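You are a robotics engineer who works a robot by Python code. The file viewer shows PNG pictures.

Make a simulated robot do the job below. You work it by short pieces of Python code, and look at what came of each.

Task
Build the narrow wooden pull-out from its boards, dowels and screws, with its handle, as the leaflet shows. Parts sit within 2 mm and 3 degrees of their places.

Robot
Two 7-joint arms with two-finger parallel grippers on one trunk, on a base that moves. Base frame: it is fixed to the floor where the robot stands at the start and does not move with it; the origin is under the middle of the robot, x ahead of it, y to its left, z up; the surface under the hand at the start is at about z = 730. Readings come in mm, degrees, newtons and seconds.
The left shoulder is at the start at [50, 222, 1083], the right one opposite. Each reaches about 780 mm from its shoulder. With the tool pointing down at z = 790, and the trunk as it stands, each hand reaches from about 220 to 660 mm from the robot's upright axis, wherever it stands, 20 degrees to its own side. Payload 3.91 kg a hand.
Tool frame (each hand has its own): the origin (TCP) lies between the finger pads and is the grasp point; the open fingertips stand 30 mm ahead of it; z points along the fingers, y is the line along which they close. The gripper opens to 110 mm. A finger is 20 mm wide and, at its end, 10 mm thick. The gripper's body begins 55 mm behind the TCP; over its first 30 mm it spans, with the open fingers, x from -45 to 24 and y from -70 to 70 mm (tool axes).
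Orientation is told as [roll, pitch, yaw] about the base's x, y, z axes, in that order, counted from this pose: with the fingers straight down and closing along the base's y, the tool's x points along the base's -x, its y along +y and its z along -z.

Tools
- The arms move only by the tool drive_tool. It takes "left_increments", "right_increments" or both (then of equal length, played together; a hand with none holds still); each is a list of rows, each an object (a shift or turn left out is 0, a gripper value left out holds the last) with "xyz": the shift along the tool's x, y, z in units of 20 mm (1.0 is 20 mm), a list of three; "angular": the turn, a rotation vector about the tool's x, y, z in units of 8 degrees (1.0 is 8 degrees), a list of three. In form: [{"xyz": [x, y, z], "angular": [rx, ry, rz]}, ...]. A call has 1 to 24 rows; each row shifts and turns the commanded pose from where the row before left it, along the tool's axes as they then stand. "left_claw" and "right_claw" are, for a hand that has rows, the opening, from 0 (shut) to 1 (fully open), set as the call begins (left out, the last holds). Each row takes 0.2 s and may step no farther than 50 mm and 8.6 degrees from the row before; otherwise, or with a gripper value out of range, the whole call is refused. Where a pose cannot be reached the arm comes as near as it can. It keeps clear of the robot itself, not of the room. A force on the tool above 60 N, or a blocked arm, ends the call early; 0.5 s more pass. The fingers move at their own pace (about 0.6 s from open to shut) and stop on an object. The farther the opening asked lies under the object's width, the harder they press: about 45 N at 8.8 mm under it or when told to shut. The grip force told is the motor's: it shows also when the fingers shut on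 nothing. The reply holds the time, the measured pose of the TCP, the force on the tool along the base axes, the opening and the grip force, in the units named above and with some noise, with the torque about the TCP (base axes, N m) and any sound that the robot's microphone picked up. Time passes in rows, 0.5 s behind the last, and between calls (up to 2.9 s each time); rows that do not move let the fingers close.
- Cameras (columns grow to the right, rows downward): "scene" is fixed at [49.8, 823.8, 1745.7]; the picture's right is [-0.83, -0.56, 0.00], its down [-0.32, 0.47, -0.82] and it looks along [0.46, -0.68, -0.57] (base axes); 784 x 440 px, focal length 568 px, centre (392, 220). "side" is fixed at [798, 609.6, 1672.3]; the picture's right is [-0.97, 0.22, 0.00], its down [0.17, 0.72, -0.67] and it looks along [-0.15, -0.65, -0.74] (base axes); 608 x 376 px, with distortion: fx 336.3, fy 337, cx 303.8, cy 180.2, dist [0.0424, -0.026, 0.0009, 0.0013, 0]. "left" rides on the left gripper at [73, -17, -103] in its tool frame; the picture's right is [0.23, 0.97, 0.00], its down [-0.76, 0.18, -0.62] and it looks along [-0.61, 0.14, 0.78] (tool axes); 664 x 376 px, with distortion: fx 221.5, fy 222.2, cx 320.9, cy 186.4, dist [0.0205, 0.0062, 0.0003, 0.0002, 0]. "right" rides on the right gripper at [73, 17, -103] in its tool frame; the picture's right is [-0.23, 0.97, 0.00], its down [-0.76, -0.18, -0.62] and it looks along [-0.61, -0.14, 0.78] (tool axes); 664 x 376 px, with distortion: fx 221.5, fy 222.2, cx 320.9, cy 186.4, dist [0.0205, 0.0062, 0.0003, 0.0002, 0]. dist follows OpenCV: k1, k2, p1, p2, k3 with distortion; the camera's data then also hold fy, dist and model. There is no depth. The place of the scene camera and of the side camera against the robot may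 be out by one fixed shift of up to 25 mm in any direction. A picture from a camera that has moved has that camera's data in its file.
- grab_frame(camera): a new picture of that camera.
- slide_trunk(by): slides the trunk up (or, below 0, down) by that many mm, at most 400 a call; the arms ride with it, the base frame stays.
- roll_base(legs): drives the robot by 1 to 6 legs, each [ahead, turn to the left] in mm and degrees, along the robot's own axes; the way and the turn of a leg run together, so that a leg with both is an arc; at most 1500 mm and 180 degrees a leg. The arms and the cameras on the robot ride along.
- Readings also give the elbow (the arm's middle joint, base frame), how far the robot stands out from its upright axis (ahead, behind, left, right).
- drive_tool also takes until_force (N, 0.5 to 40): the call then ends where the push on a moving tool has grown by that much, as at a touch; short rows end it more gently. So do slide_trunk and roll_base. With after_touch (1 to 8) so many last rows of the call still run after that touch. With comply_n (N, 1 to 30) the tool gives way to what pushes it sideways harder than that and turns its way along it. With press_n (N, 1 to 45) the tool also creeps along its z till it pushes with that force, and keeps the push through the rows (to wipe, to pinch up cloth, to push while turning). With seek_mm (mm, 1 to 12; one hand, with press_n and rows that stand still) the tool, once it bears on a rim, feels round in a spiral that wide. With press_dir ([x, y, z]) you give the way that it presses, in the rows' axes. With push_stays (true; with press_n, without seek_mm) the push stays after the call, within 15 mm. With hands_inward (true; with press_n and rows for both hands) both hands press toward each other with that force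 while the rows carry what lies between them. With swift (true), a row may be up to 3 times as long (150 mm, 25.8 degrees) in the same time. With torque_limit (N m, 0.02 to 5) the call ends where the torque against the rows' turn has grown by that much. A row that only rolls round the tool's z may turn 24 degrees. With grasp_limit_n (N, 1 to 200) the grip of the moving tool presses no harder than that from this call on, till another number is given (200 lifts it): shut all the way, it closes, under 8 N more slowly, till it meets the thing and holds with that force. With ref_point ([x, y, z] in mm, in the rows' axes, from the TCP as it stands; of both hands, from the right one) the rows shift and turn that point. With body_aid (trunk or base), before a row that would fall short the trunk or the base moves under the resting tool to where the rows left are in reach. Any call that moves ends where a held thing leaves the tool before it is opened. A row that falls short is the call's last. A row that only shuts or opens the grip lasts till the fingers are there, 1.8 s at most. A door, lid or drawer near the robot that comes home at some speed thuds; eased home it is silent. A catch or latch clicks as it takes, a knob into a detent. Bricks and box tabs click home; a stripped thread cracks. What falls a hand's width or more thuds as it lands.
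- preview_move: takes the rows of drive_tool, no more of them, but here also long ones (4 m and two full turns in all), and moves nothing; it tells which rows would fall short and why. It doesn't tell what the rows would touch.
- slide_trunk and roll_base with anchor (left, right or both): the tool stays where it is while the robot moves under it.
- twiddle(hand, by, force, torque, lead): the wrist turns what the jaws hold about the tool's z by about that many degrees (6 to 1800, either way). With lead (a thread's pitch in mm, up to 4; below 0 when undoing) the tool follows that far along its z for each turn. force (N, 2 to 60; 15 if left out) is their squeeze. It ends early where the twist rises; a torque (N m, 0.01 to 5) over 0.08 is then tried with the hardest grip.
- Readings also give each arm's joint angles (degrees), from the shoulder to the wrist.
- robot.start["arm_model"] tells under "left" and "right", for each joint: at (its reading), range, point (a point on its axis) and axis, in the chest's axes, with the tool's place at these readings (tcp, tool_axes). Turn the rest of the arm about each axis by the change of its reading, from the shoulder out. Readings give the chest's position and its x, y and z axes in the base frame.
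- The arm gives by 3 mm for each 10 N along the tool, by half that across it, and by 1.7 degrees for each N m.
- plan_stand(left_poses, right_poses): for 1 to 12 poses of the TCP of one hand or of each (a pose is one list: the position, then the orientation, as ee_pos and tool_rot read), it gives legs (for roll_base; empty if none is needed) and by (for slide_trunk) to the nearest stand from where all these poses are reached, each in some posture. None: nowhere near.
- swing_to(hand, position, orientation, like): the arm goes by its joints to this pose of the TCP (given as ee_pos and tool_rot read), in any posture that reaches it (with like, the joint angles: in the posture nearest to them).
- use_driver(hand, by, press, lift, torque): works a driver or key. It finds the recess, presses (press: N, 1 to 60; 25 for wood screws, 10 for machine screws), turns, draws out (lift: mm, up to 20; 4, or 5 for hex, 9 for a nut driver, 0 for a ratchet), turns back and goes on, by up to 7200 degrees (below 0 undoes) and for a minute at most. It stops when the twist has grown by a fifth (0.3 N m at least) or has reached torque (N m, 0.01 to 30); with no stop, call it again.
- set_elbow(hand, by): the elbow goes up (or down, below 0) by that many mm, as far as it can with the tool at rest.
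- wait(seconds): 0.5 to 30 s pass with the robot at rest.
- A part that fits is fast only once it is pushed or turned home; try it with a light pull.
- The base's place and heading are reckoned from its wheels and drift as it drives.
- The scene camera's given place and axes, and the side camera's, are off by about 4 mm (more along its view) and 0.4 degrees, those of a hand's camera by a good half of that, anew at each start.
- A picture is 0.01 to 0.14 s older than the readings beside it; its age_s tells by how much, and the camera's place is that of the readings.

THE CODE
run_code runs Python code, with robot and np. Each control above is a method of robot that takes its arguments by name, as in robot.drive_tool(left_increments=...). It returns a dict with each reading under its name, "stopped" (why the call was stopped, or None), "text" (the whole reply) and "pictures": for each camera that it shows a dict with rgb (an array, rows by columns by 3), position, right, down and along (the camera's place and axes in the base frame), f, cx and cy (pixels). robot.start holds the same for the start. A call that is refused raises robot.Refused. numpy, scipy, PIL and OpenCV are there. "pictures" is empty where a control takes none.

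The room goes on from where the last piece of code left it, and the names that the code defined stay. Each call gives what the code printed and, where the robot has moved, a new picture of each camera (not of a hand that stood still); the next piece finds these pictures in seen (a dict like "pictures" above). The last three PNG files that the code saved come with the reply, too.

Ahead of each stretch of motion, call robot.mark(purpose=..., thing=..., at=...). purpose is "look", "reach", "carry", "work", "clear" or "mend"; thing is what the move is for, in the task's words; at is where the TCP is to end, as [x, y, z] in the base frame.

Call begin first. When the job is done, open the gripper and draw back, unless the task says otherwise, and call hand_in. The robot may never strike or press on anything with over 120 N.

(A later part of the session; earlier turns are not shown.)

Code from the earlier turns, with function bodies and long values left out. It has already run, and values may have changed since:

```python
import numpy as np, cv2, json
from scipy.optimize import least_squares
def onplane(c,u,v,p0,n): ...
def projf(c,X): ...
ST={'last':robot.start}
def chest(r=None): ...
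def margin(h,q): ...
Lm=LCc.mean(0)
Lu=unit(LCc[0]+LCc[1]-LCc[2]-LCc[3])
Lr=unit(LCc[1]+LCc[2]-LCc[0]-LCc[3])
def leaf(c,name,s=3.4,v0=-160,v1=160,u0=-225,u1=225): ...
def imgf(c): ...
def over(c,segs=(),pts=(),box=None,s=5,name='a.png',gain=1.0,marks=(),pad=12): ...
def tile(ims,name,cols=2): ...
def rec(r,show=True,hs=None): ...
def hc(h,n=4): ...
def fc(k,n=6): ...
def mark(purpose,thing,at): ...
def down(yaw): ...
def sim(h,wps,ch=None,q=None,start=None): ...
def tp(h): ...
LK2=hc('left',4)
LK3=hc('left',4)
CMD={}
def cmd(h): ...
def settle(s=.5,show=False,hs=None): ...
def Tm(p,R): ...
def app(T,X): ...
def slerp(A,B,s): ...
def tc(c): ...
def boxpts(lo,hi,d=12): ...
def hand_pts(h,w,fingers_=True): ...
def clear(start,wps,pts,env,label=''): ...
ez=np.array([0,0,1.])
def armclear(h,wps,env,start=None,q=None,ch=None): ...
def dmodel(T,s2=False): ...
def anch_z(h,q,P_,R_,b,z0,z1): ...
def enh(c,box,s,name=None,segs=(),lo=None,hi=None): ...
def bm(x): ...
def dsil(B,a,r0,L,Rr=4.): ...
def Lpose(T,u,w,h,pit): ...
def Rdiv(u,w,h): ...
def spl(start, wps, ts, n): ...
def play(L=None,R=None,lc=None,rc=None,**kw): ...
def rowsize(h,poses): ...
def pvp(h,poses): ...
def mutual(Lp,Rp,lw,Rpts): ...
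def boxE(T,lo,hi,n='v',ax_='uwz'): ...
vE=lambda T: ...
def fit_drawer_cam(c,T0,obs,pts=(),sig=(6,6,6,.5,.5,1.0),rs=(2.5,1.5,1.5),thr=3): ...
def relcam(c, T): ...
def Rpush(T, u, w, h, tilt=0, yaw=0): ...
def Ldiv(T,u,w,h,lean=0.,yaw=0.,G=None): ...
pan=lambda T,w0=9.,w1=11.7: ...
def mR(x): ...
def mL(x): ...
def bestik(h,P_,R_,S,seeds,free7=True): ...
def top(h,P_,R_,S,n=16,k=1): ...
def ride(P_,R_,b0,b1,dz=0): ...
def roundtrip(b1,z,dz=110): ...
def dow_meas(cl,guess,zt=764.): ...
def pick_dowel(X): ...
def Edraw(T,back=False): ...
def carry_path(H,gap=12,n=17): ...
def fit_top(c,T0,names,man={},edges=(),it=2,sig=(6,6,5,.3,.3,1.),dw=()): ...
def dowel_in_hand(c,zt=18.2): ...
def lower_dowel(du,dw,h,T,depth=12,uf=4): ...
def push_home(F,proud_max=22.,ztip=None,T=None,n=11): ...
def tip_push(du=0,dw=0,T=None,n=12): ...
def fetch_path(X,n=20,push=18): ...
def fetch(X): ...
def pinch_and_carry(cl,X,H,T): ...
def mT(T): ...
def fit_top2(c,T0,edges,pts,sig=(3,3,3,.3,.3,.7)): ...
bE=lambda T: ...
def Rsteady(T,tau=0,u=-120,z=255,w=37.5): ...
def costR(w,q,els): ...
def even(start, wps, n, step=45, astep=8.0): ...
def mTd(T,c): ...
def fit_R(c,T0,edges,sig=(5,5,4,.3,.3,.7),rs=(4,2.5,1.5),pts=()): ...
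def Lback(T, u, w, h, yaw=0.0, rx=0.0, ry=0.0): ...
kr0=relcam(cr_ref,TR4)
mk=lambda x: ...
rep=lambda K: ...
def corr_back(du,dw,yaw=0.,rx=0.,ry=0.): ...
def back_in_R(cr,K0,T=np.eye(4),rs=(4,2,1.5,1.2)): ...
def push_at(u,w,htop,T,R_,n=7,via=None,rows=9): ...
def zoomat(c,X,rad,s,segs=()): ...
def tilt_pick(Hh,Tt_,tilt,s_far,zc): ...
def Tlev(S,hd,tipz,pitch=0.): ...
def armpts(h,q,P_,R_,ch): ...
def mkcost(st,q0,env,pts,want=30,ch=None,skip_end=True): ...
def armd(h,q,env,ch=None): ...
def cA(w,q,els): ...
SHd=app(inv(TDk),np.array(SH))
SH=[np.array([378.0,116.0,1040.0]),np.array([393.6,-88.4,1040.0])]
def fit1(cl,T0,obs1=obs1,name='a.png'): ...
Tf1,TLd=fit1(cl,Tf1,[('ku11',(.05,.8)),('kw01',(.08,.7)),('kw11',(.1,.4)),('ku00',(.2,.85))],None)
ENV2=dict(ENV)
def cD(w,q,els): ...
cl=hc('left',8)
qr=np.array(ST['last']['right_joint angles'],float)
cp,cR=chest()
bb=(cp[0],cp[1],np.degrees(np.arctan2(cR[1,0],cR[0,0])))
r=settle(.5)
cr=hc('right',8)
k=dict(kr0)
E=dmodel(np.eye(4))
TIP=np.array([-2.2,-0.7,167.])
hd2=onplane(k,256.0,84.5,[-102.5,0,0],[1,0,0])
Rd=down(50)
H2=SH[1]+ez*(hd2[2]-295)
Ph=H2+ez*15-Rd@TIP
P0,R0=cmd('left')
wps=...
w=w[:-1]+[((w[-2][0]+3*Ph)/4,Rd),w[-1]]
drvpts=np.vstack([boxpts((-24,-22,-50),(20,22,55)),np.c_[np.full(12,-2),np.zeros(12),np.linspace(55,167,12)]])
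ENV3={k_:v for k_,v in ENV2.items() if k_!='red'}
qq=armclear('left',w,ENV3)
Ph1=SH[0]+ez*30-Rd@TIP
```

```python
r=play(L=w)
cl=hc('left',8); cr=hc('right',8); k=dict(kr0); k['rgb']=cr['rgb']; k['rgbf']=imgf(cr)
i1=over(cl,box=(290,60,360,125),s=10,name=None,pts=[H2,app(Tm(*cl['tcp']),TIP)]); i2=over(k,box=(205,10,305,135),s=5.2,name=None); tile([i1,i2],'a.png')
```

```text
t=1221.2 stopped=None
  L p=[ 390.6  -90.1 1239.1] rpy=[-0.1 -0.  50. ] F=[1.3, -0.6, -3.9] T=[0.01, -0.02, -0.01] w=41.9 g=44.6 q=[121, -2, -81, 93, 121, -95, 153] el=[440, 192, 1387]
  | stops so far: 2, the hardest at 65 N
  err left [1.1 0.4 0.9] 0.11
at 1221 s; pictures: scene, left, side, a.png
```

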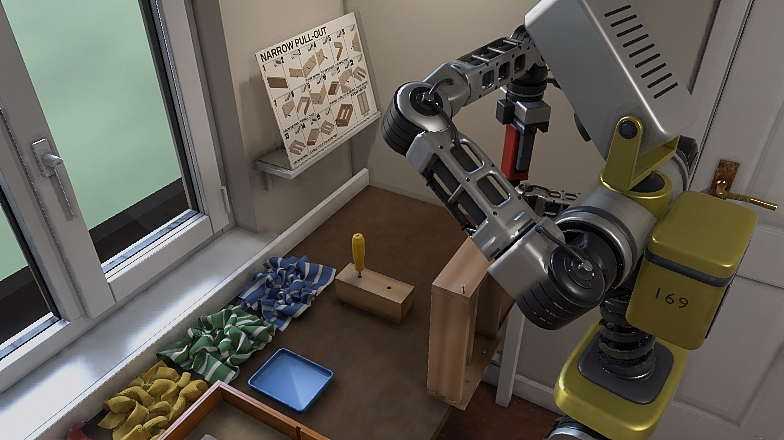

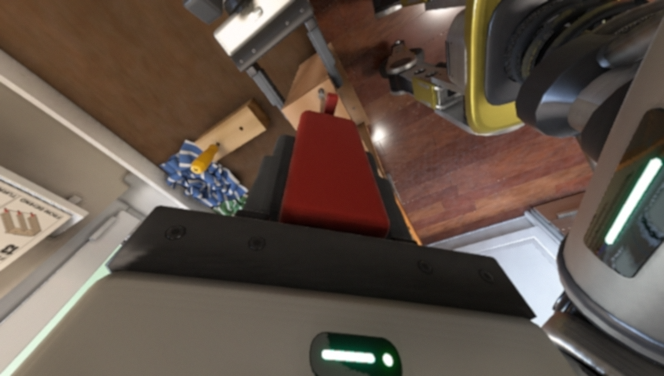

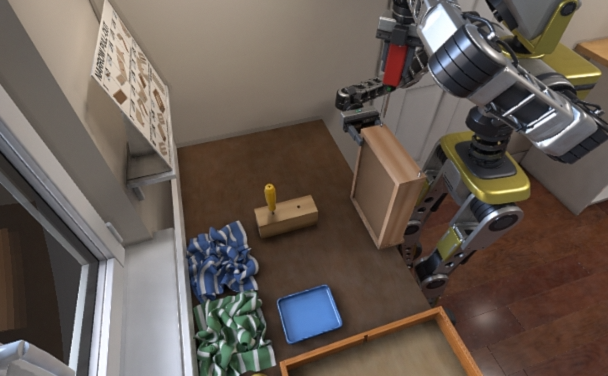

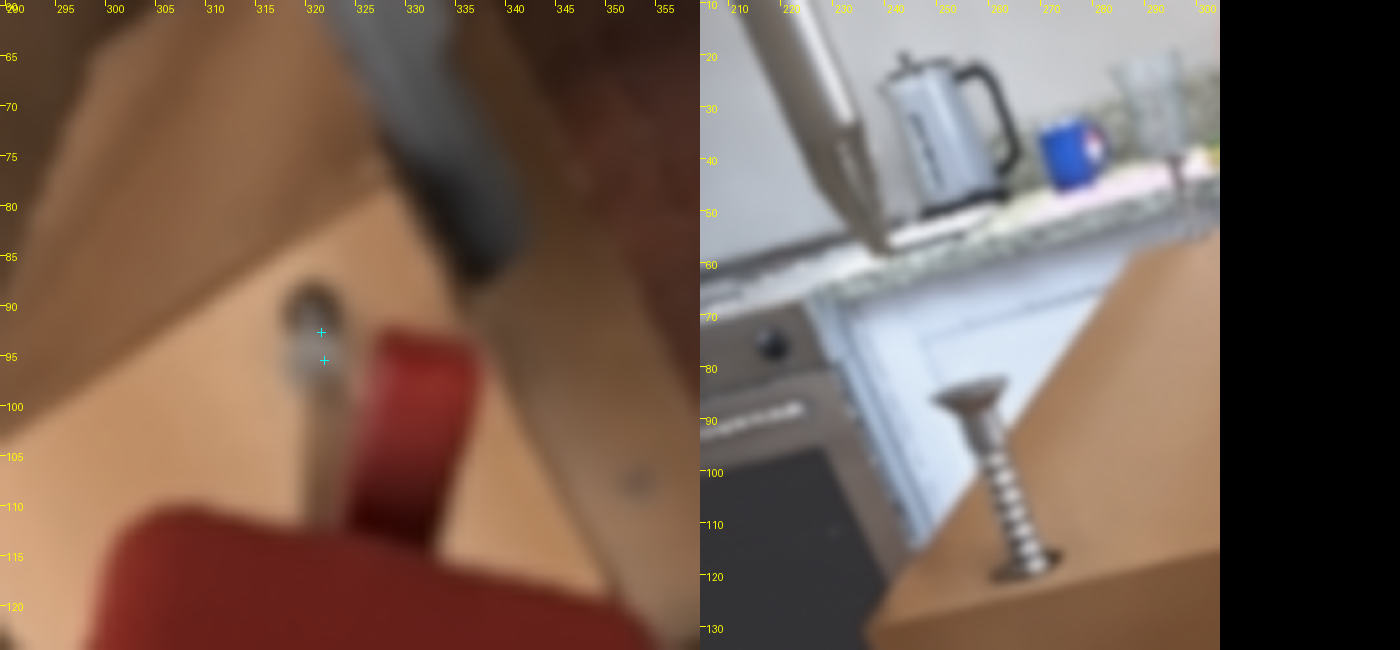

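```python
def offs(cl,k,tipL,headL,tipR,headR,Hd0,Tw=None):
    Tw=Tf1 if Tw is None else Tw
    t=tc(cl); Rn=cl['tcp'][1]; Tt=onplane(t,*tipL,[0,0,167],ez); Hd=onplane(k,*headR,[Hd0[0],0,0],[1,0,0])
    Rdl=Tw[:3,:3].T@Rn
    def f(d):   # d: head minus tip in the drawer frame
        return np.r_[(projf(t,Tt+Rdl.T@d)[0]-headL)/.3,(projf(k,Hd-d)[0]-tipR)/.6]
    s=least_squares(f,np.array([0,0,-12.])); print('head-tip (drawer)',s.x.round(1),'res',s.fun.round(1),'tip in tool',Tt.round(1)); return Tw[:3,:3]@s.x
i1=enh(cl,(308,82,336,116),22); i2=enh(k,(222,35,272,100),11.5); tile([i1,i2],'a.png')
dv=offs(cl,k,(322.4,95.5),(320.8,94.8),(239.7,58),(256,84.5),SHd[1]); print(dv.round(1))
```

```text
head-tip (drawer) [  1.2  -2.6 -12.1] res [ 0.9 -1.1 -1.   0.6] tip in tool [ -2.   -0.2 167. ]
[  2.5   1.4 -12.1]
at 1221 s; pictures: a.png
```

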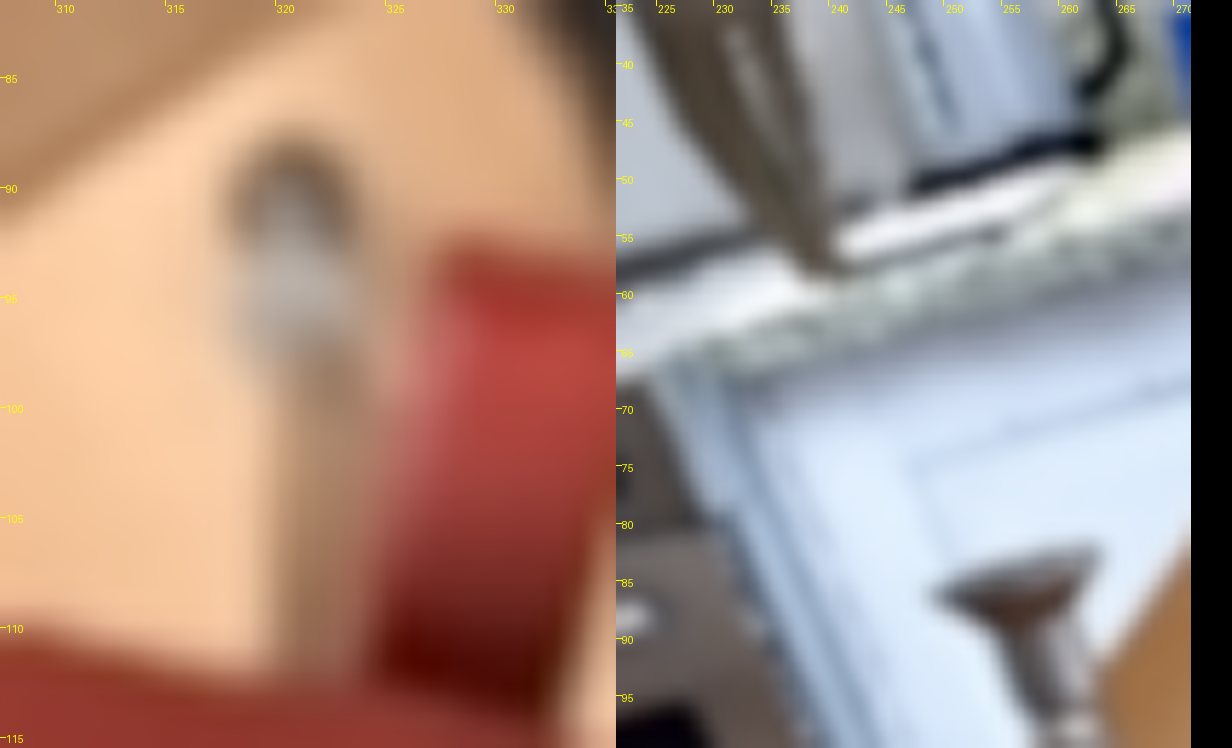

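```python
P0,R0=cmd('left'); d=np.array([2.4,1.3,-6.0])
r=play(L=[(P0+d*s,R0) for s in(.6,1)])
cl=hc('left',8); cr=hc('right',8); k=dict(kr0); k['rgb']=cr['rgb']; k['rgbf']=imgf(cr)
i1=enh(cl,(308,82,336,116),22); i2=enh(k,(228,45,278,110),11.5,segs=[[hd2,hd2+ez*15]]); tile([i1,i2],'a.png')
```

```text
t=1221.9 stopped=None
  L p=[ 393.5  -89.5 1232.5] rpy=[-0.2 -0.  49.9] F=[0.2, -0.1, -4.2] T=[-0.01, 0.01, 0.0] w=41.9 g=44.9 q=[120, -1, -81, 94, 120, -95, 153] el=[441, 194, 1386]
  | stops so far: 2, the hardest at 65 N
  err left [0.6 1.1 1.5] 0.19
at 1222 s; pictures: scene, left, side, a.png
```

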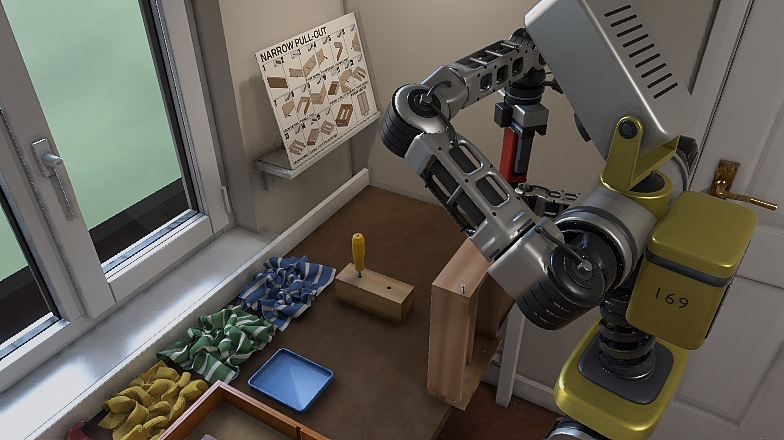

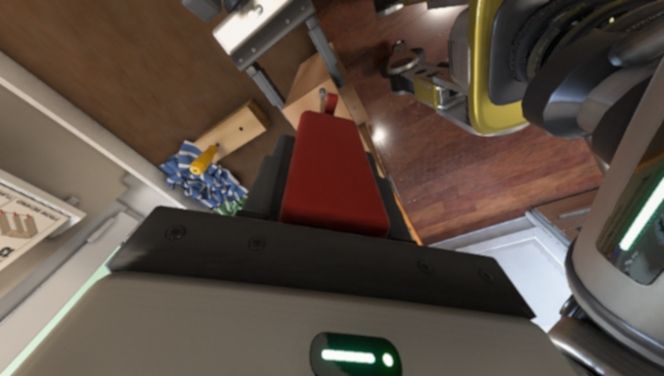

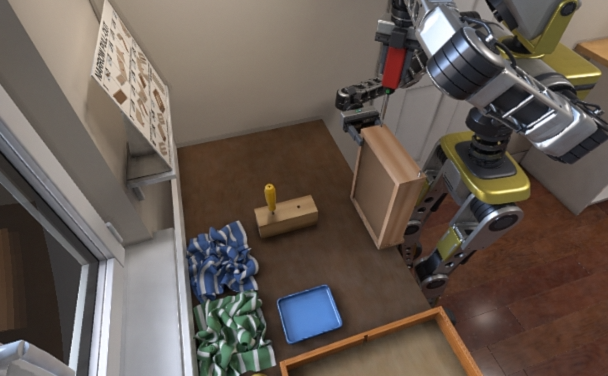

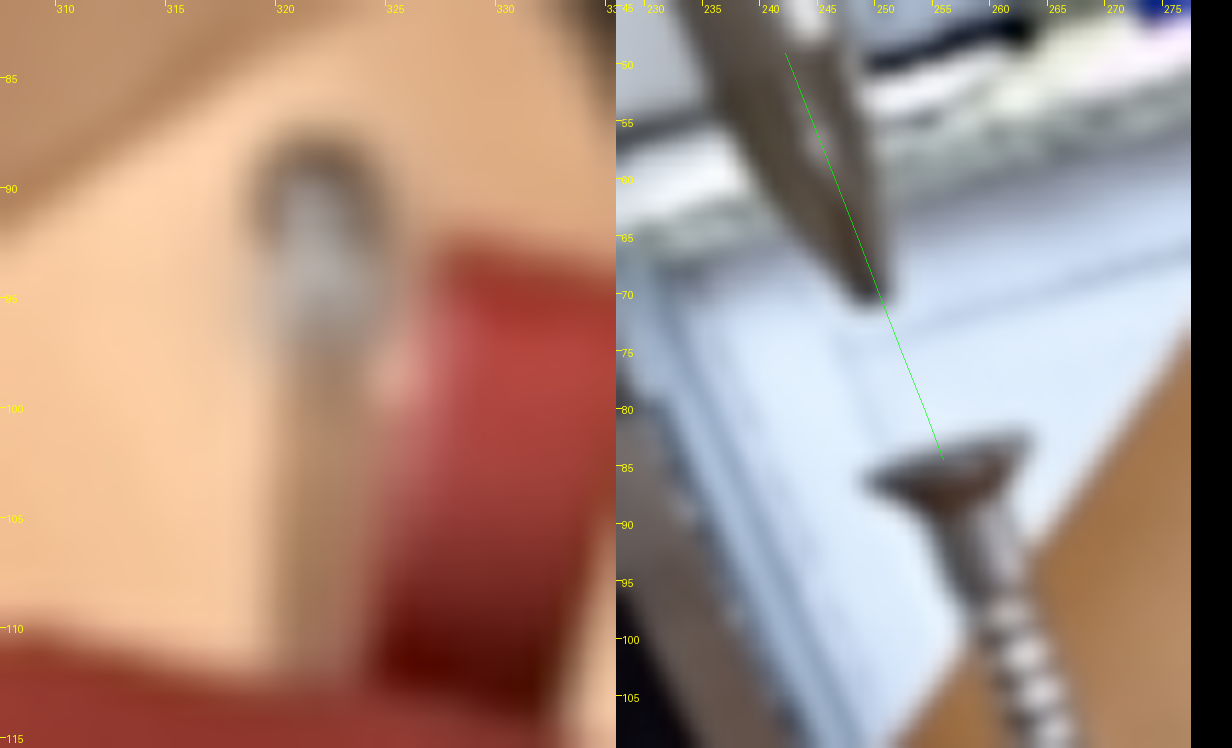

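```python
Pb=tp('left')[0].copy(); mark('work','wood screw',Pb-ez*24)
r=rec(robot.use_driver(hand='left',by=7200,press=25,lift=4)); CMD.pop('left',None)
print(Pb-tp('left')[0])
cl=hc('left',8); cr=hc('right',8); k=dict(kr0); k['rgb']=cr['rgb']; k['rgbf']=imgf(cr)
i2=enh(k,(228,75,318,165),9); tile([i2],'a.png',1)
```

```text
t=1249.7 stopped=the driver has come to a stand: the screw is home, or wants a harder push
  L p=[ 394.5  -90.4 1210.6] rpy=[ 0.1  0.6 51.2] F=[0.9, -0.3, -2.6] T=[-0.01, 0.01, 0.0] w=41.9 g=45.2 q=[118, -1, -83, 96, 118, -93, 155] el=[445, 194, 1376]
  R p=[ 418.1 -100.5 1006.6] rpy=[-179.3   89.7   95.5] F=[-1.4, 0.0, 0.0] T=[0.09, 0.04, 0.1] w=74.6 g=45.2 q=[0, 39, -19, 109, -54, 72, -86] el=[161, -388, 1002]
  | stops so far: 2, the hardest at 65 N | turned: 0.0 | stopped: the driver has come to a stand: the screw is home, or wants a harder push
[-1.08  0.96 21.88]
at 1250 s; pictures: scene, right, left, side, a.png
```

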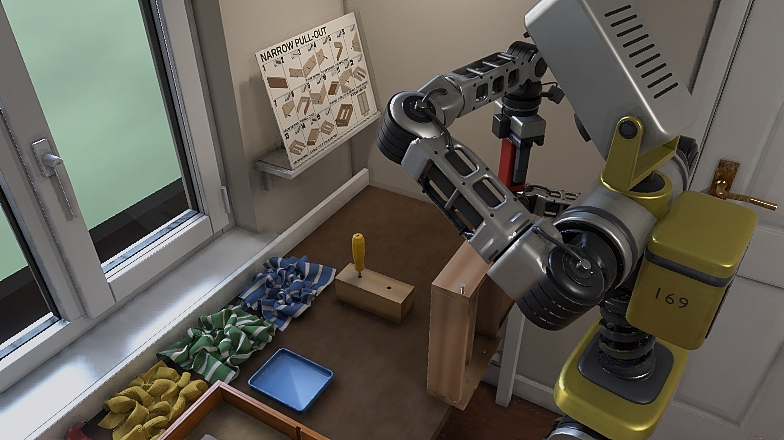

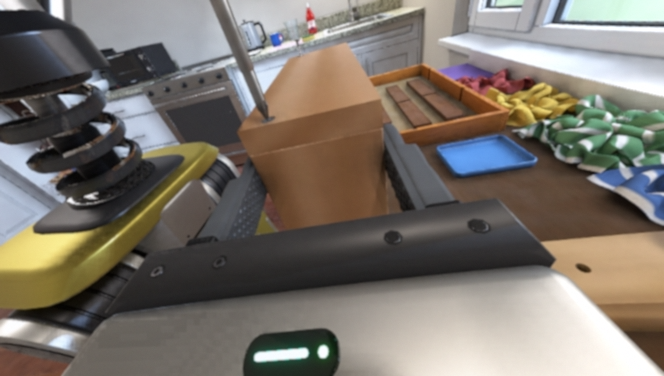

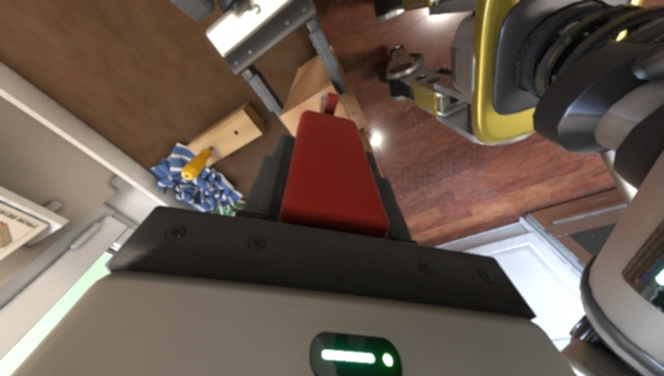

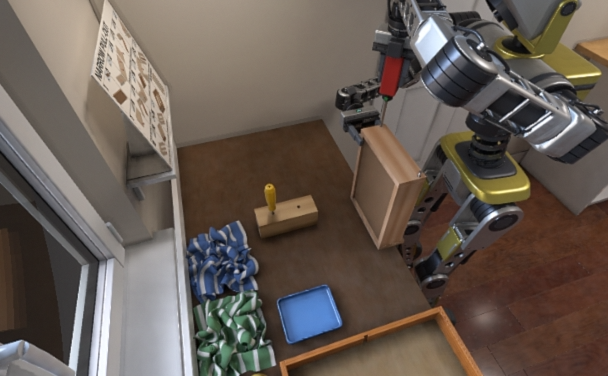

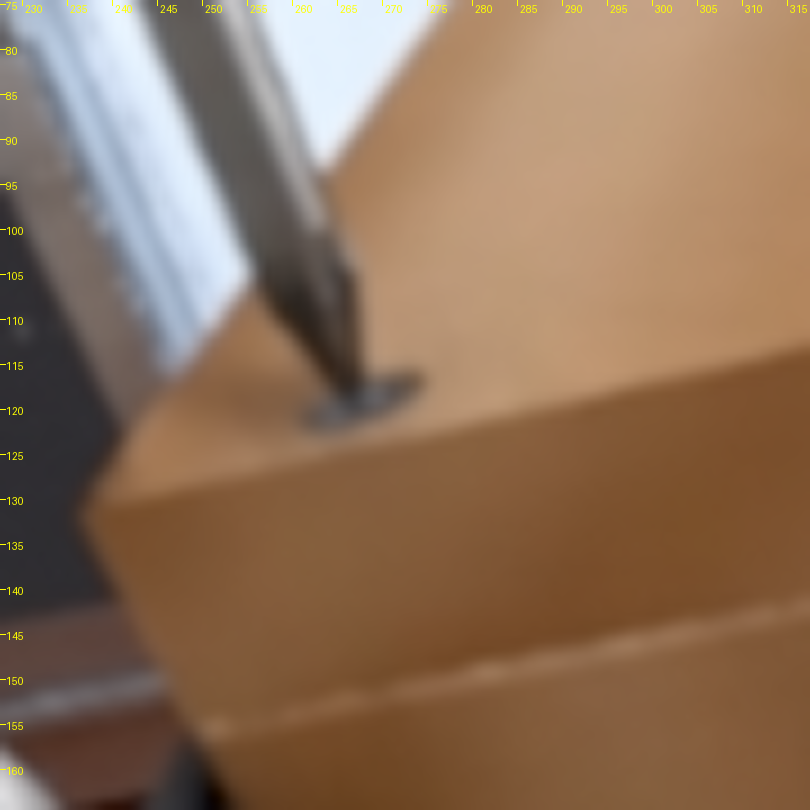

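```python
P0,R0=cmd('left'); Rd=down(48)
H1=SH[0]+np.array([1.0,0,17.5]); Ph1=H1+ez*12-Rd@TIP
mark('carry','driver',Ph1-ez*6)
wps=[(P0+np.array([0,4,16]),R0),(P0+np.array([-2,40,36]),slerp(R0,Rd,.3)),(Ph1+np.array([4,-50,10]),slerp(R0,Rd,.85)),(Ph1+np.array([1,-12,4]),Rd),(Ph1,Rd)]
w=[wps[0]]+even(wps[0],wps[1:4],6)+[wps[4]]; print(rowsize('left',w)); t_=pvp('left',w); print(t_); armclear('left',w,ENV3)
if t_=='every row is in reach':
    r=play(L=w)
    cl=hc('left',8); cr=hc('right',8); k=dict(kr0); k['rgb']=cr['rgb']; k['rgbf']=imgf(cr)
    i1=enh(cl,(308,82,336,116),22); i2=enh(k,(280,15,315,62),16); tile([i1,i2],'a.png')
    enh(k,(228,85,318,165),9,name='b.png')
```

```text
(np.float64(32.7), np.float64(0.7))
every row is in reach
  arm axis {} [ 117.   38.  -72.  127.  129. -102.  150.] [ 418.  391. 1353.]
t=1251.8 stopped=None
  L p=[ 376.7  114.5 1237.8] rpy=[ 0.2  0.1 48.3] F=[-0.3, -0.2, -3.7] T=[0.01, -0.02, 0.01] w=41.9 g=44.7 q=[120, 39, -76, 127, 130, -100, 148] el=[408, 394, 1361]
  | stops so far: 2, the hardest at 65 N
  err left [ 0.3  0.3 -1.3] 0.41
at 1252 s; pictures: scene, left, side, a.png, b.png
```

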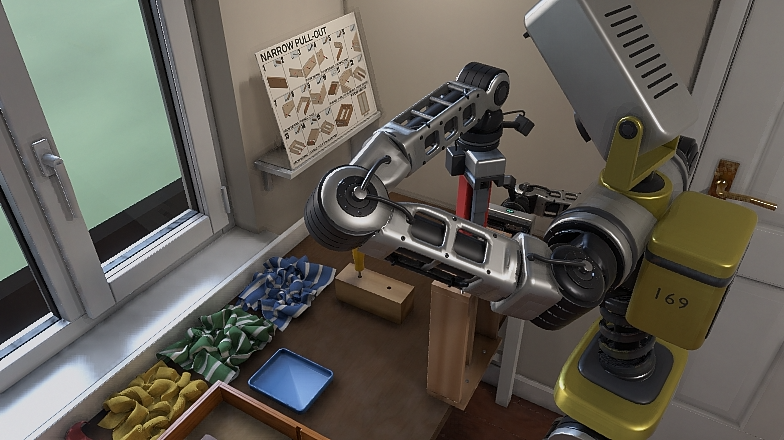

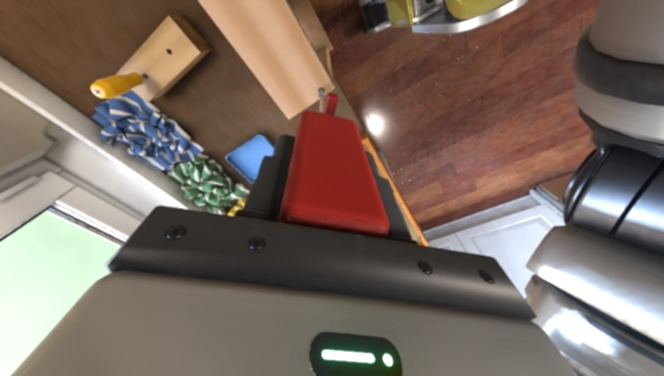

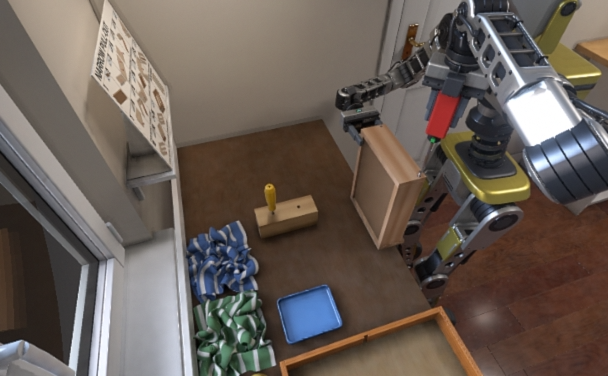

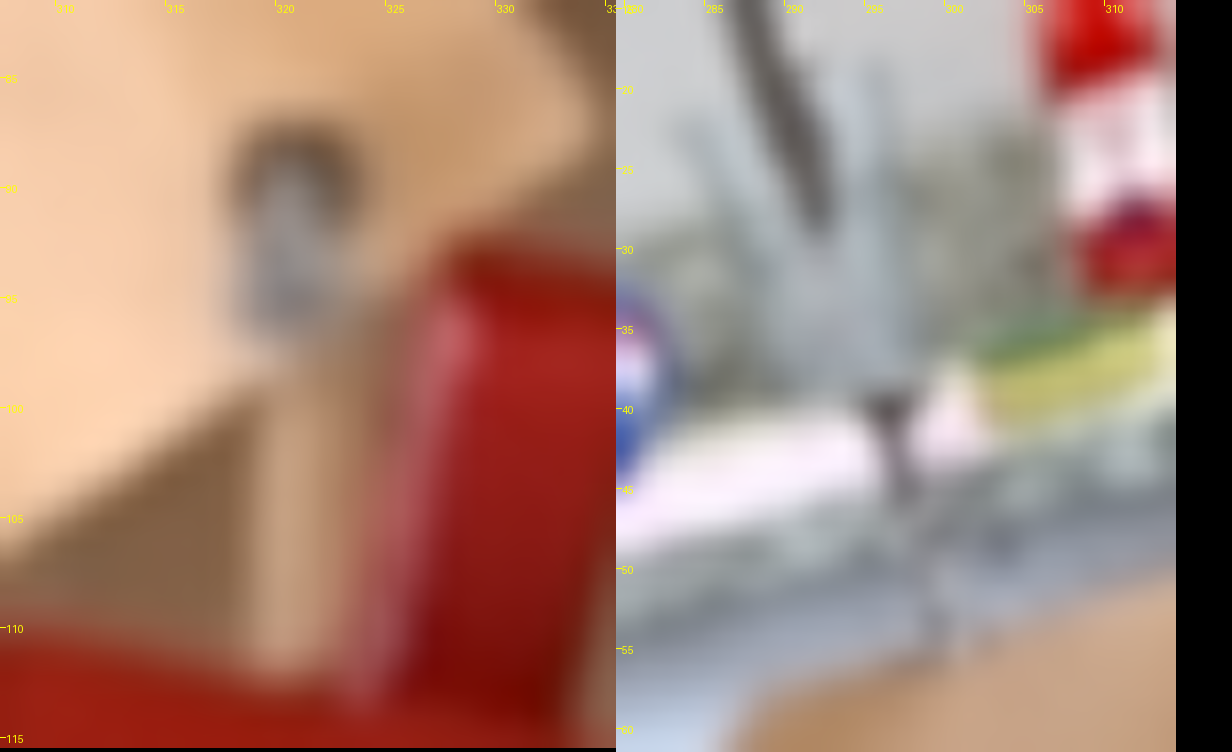

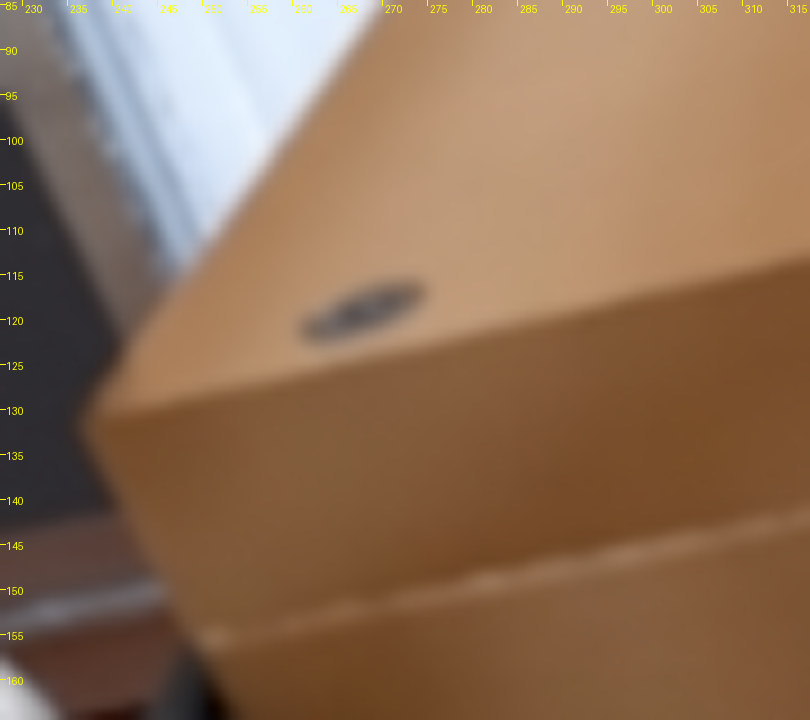

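```python
dv=offs(cl,k,(322.1,95.5),(320.8,94.3),(292.3,29.3),(296.3,39.5),SHd[0]); print(dv.round(1))
P0,R0=cmd('left'); d=dv+ez*6
if np.abs(d[:2]).max()<4:
    r=play(L=[(P0+d*s,R0) for s in(.6,1)])
    cl=hc('left',8); cr=hc('right',8); k=dict(kr0); k['rgb']=cr['rgb']; k['rgbf']=imgf(cr)
    hd1=onplane(k,296.3,39.5,[102.5,0,0],[1,0,0])
    i1=enh(cl,(308,82,336,116),22); i2=enh(k,(280,15,315,62),16,segs=[[hd1,hd1+ez*25]]); tile([i1,i2],'a.png')
```

```text
head-tip (drawer) [  0.6  -2.1 -10.5] res [ 0.2 -0.2 -0.6  0.2] tip in tool [ -2.1  -0.6 167. ]
[  2.    0.8 -10.5]
t=1252.5 stopped=None
  L p=[ 380.1  115.5 1230.9] rpy=[ 0.3  0.1 48.4] F=[-0.2, 0.1, -3.7] T=[0.0, -0.01, 0.0] w=41.9 g=44.9 q=[120, 39, -76, 128, 129, -100, 147] el=[407, 395, 1362]
  | stops so far: 2, the hardest at 65 N
  err left [-1.   0.1  1.2] 0.46
at 1253 s; pictures: scene, left, side, a.png
```

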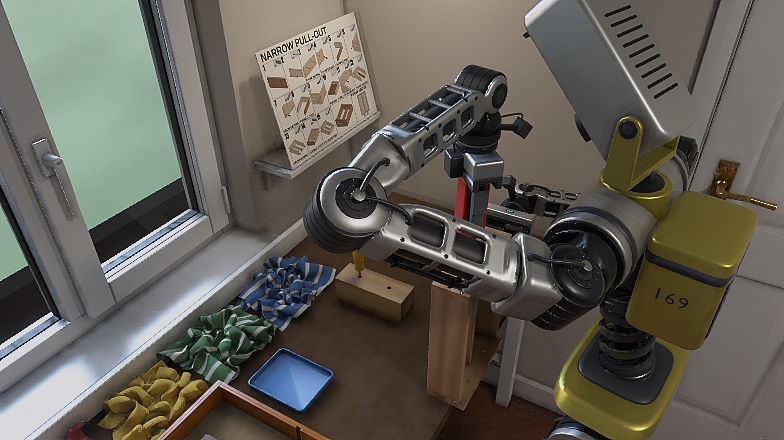

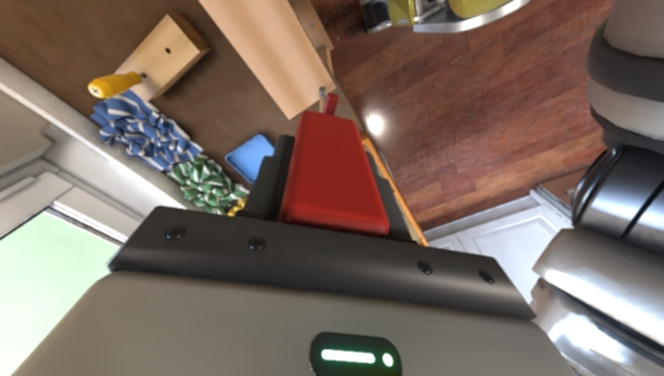

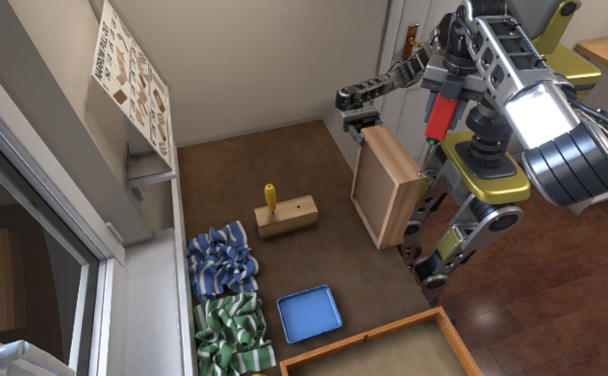

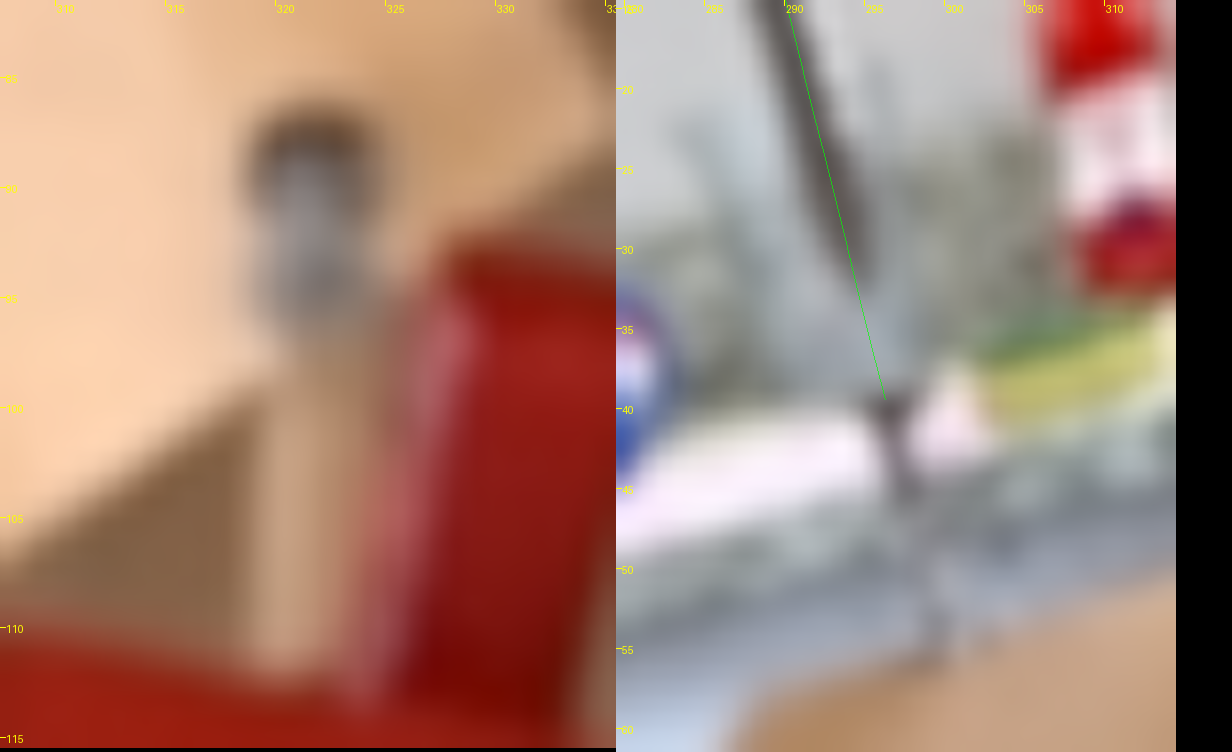

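```python
Pb=tp('left')[0].copy(); mark('work','wood screw',Pb-ez*24)
r=rec(robot.use_driver(hand='left',by=7200,press=25,lift=4)); CMD.pop('left',None)
print(Pb-tp('left')[0])
cl=hc('left',8); cr=hc('right',8); k=dict(kr0); k['rgb']=cr['rgb']; k['rgbf']=imgf(cr)
i1=enh(cl,(308,82,336,116),22); i2=enh(k,(280,25,315,72),16); tile([i1,i2],'a.png')
```

```text
t=1282.5 stopped=the driver has come to a stand: the screw is home, or wants a harder push
  L p=[ 383.6  116.3 1211.1] rpy=[ 0.1  1.6 49.5] F=[0.5, -0.4, -2.8] T=[0.0, -0.01, 0.03] w=41.9 g=44.5 q=[117, 41, -77, 130, 126, -97, 148] el=[411, 405, 1346]
  R p=[ 417.9 -100.5 1006.7] rpy=[-165.4   89.8  109.3] F=[-1.6, -0.1, -0.1] T=[0.03, 0.06, -0.04] w=74.6 g=45.9 q=[0, 39, -19, 110, -54, 72, -86] el=[161, -388, 1005]
  | stops so far: 2, the hardest at 65 N | turned: 0.0 | stopped: the driver has come to a stand: the screw is home, or wants a harder push
[-3.52 -0.86 19.77]
at 1283 s; pictures: scene, right, left, side, a.png
```

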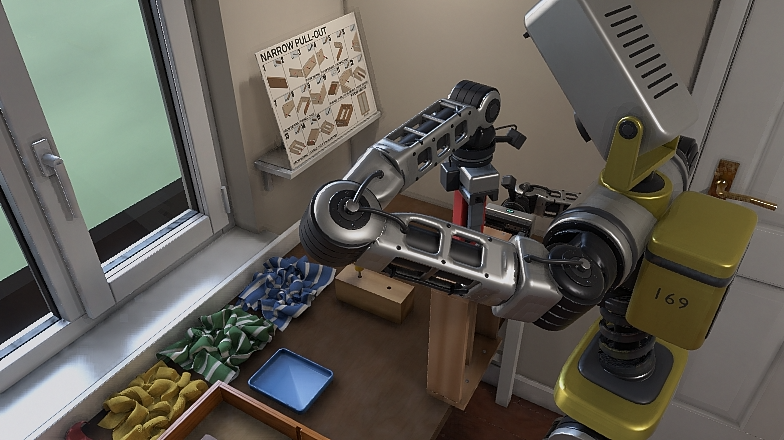

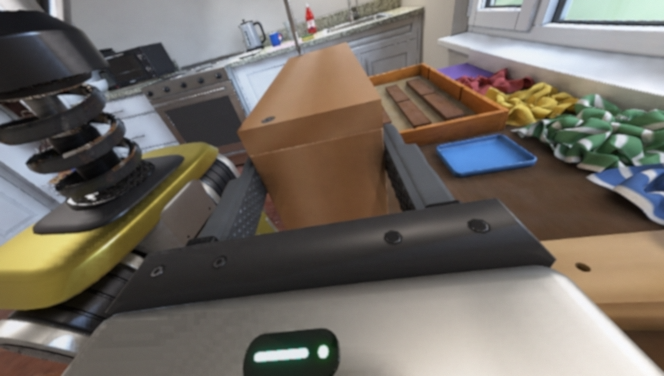

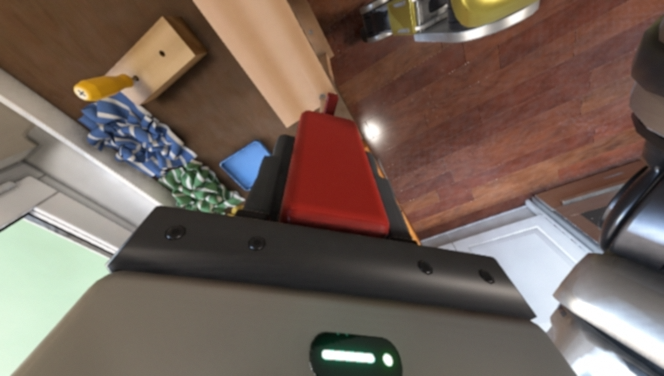

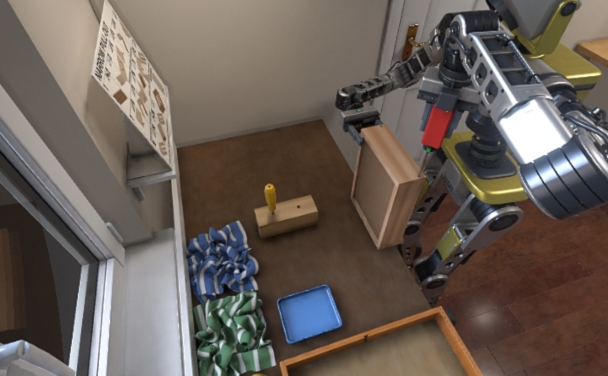

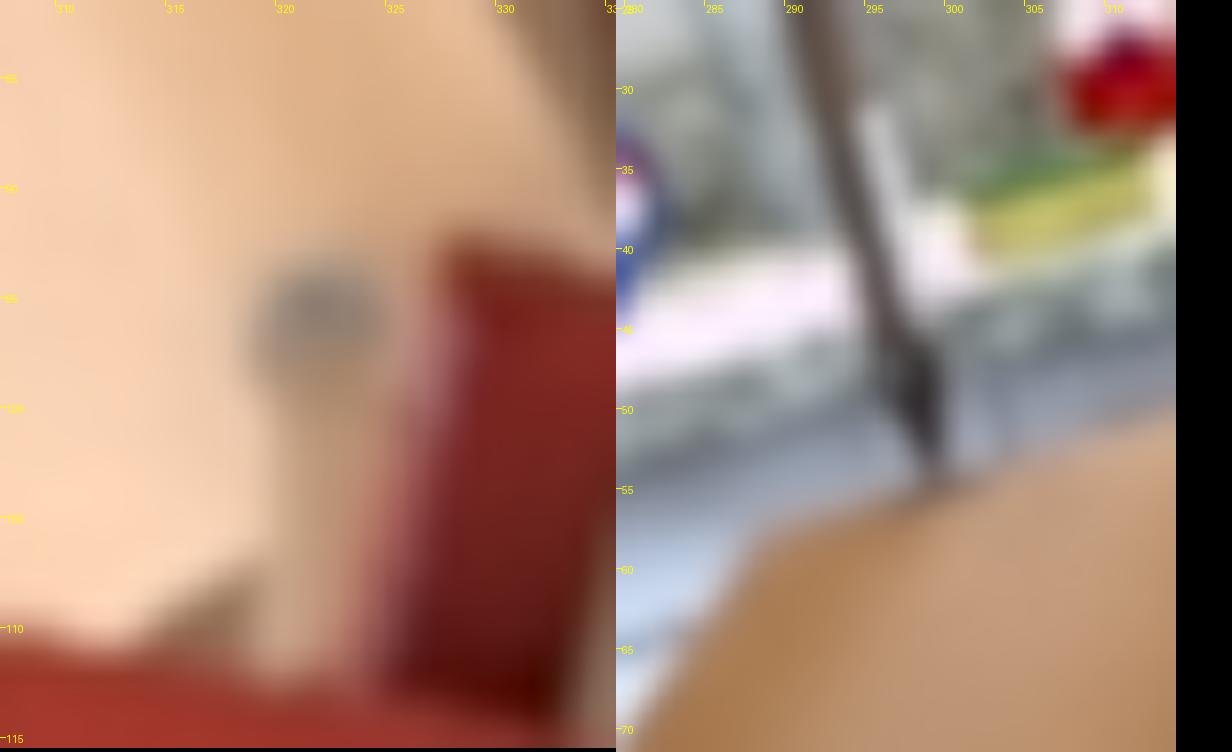

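```python
import glob,os
print(sorted(glob.glob('*.png'),key=os.path.getmtime))
cs=fc('scene',10); over(cs,box=(250,5,385,175),s=6.5,name='a.png')
```

```text
['s.png', 'd.png', 'l.png', 'c.png', 'b.png', 'a.png']
at 1283 s; pictures: a.png
```

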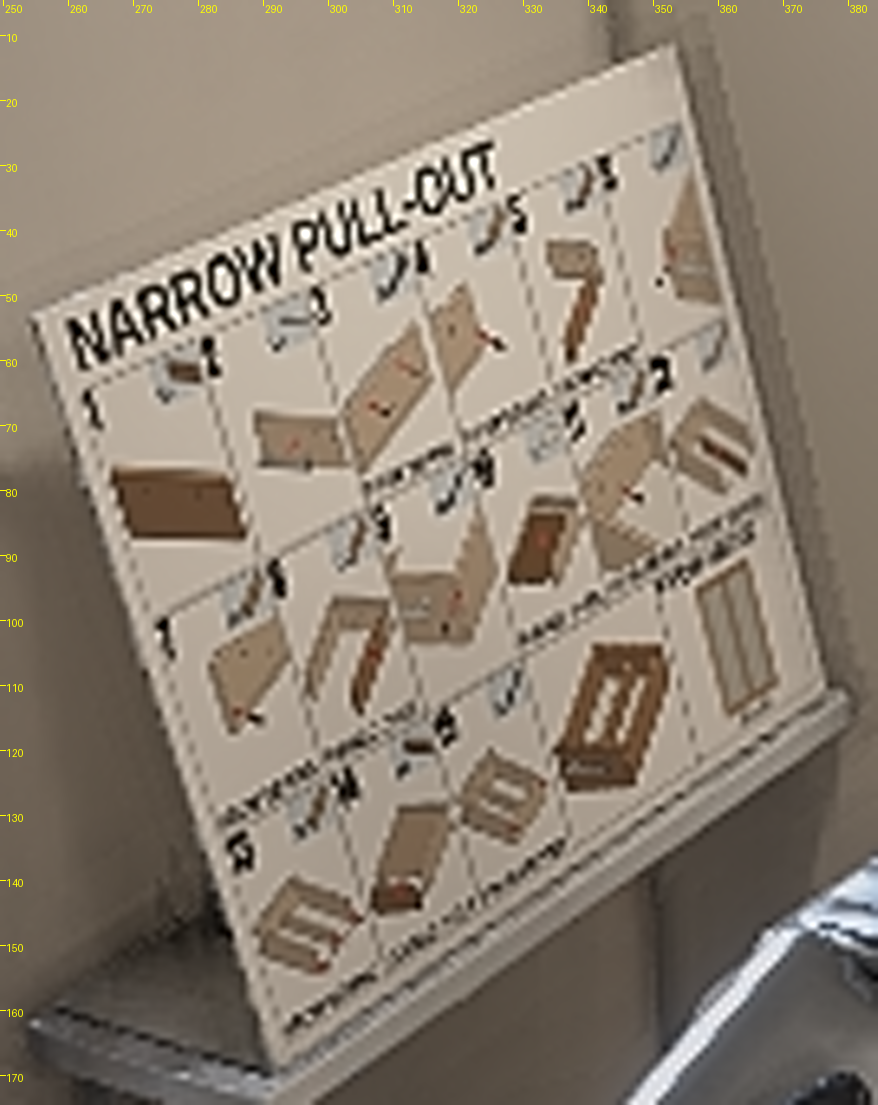

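```python
for n in('LK0','LK1','LK2','LK3'):
    c=globals()[n]; print(n,np.array(c['position']).round(),np.linalg.norm(np.array(c['position'])-Lm).round(), projf(c,[Lm+Lu*-110+Lr*x for x in(-150,0,150)]).round().tolist())
leaf(LK3,'a.png',s=3.2); leaf(LK2,'b.png',s=3.2)
```

```text
LK0 [ 528.  165. 1082.] 707.0 [[-299.0, 484.0], [-1113.0, 629.0], [-4599.0, 1171.0]]
LK1 [502.  38. 941.] 685.0 [[-712.0, 1227.0], [-3953.0, 3000.0], [-32069.0, 15031.0]]
LK2 [507.  37. 877.] 704.0 [[-4544.0, 5643.0], [-50618.0, 37772.0], [-1507123.0, 783309.0]]
LK3 [405. 246. 867.] 898.0 [[-4036.0, 3905.0], [-16361.0, 10843.0], [-77574.0, 38943.0]]
at 1283 s; pictures: a.png, b.png
```

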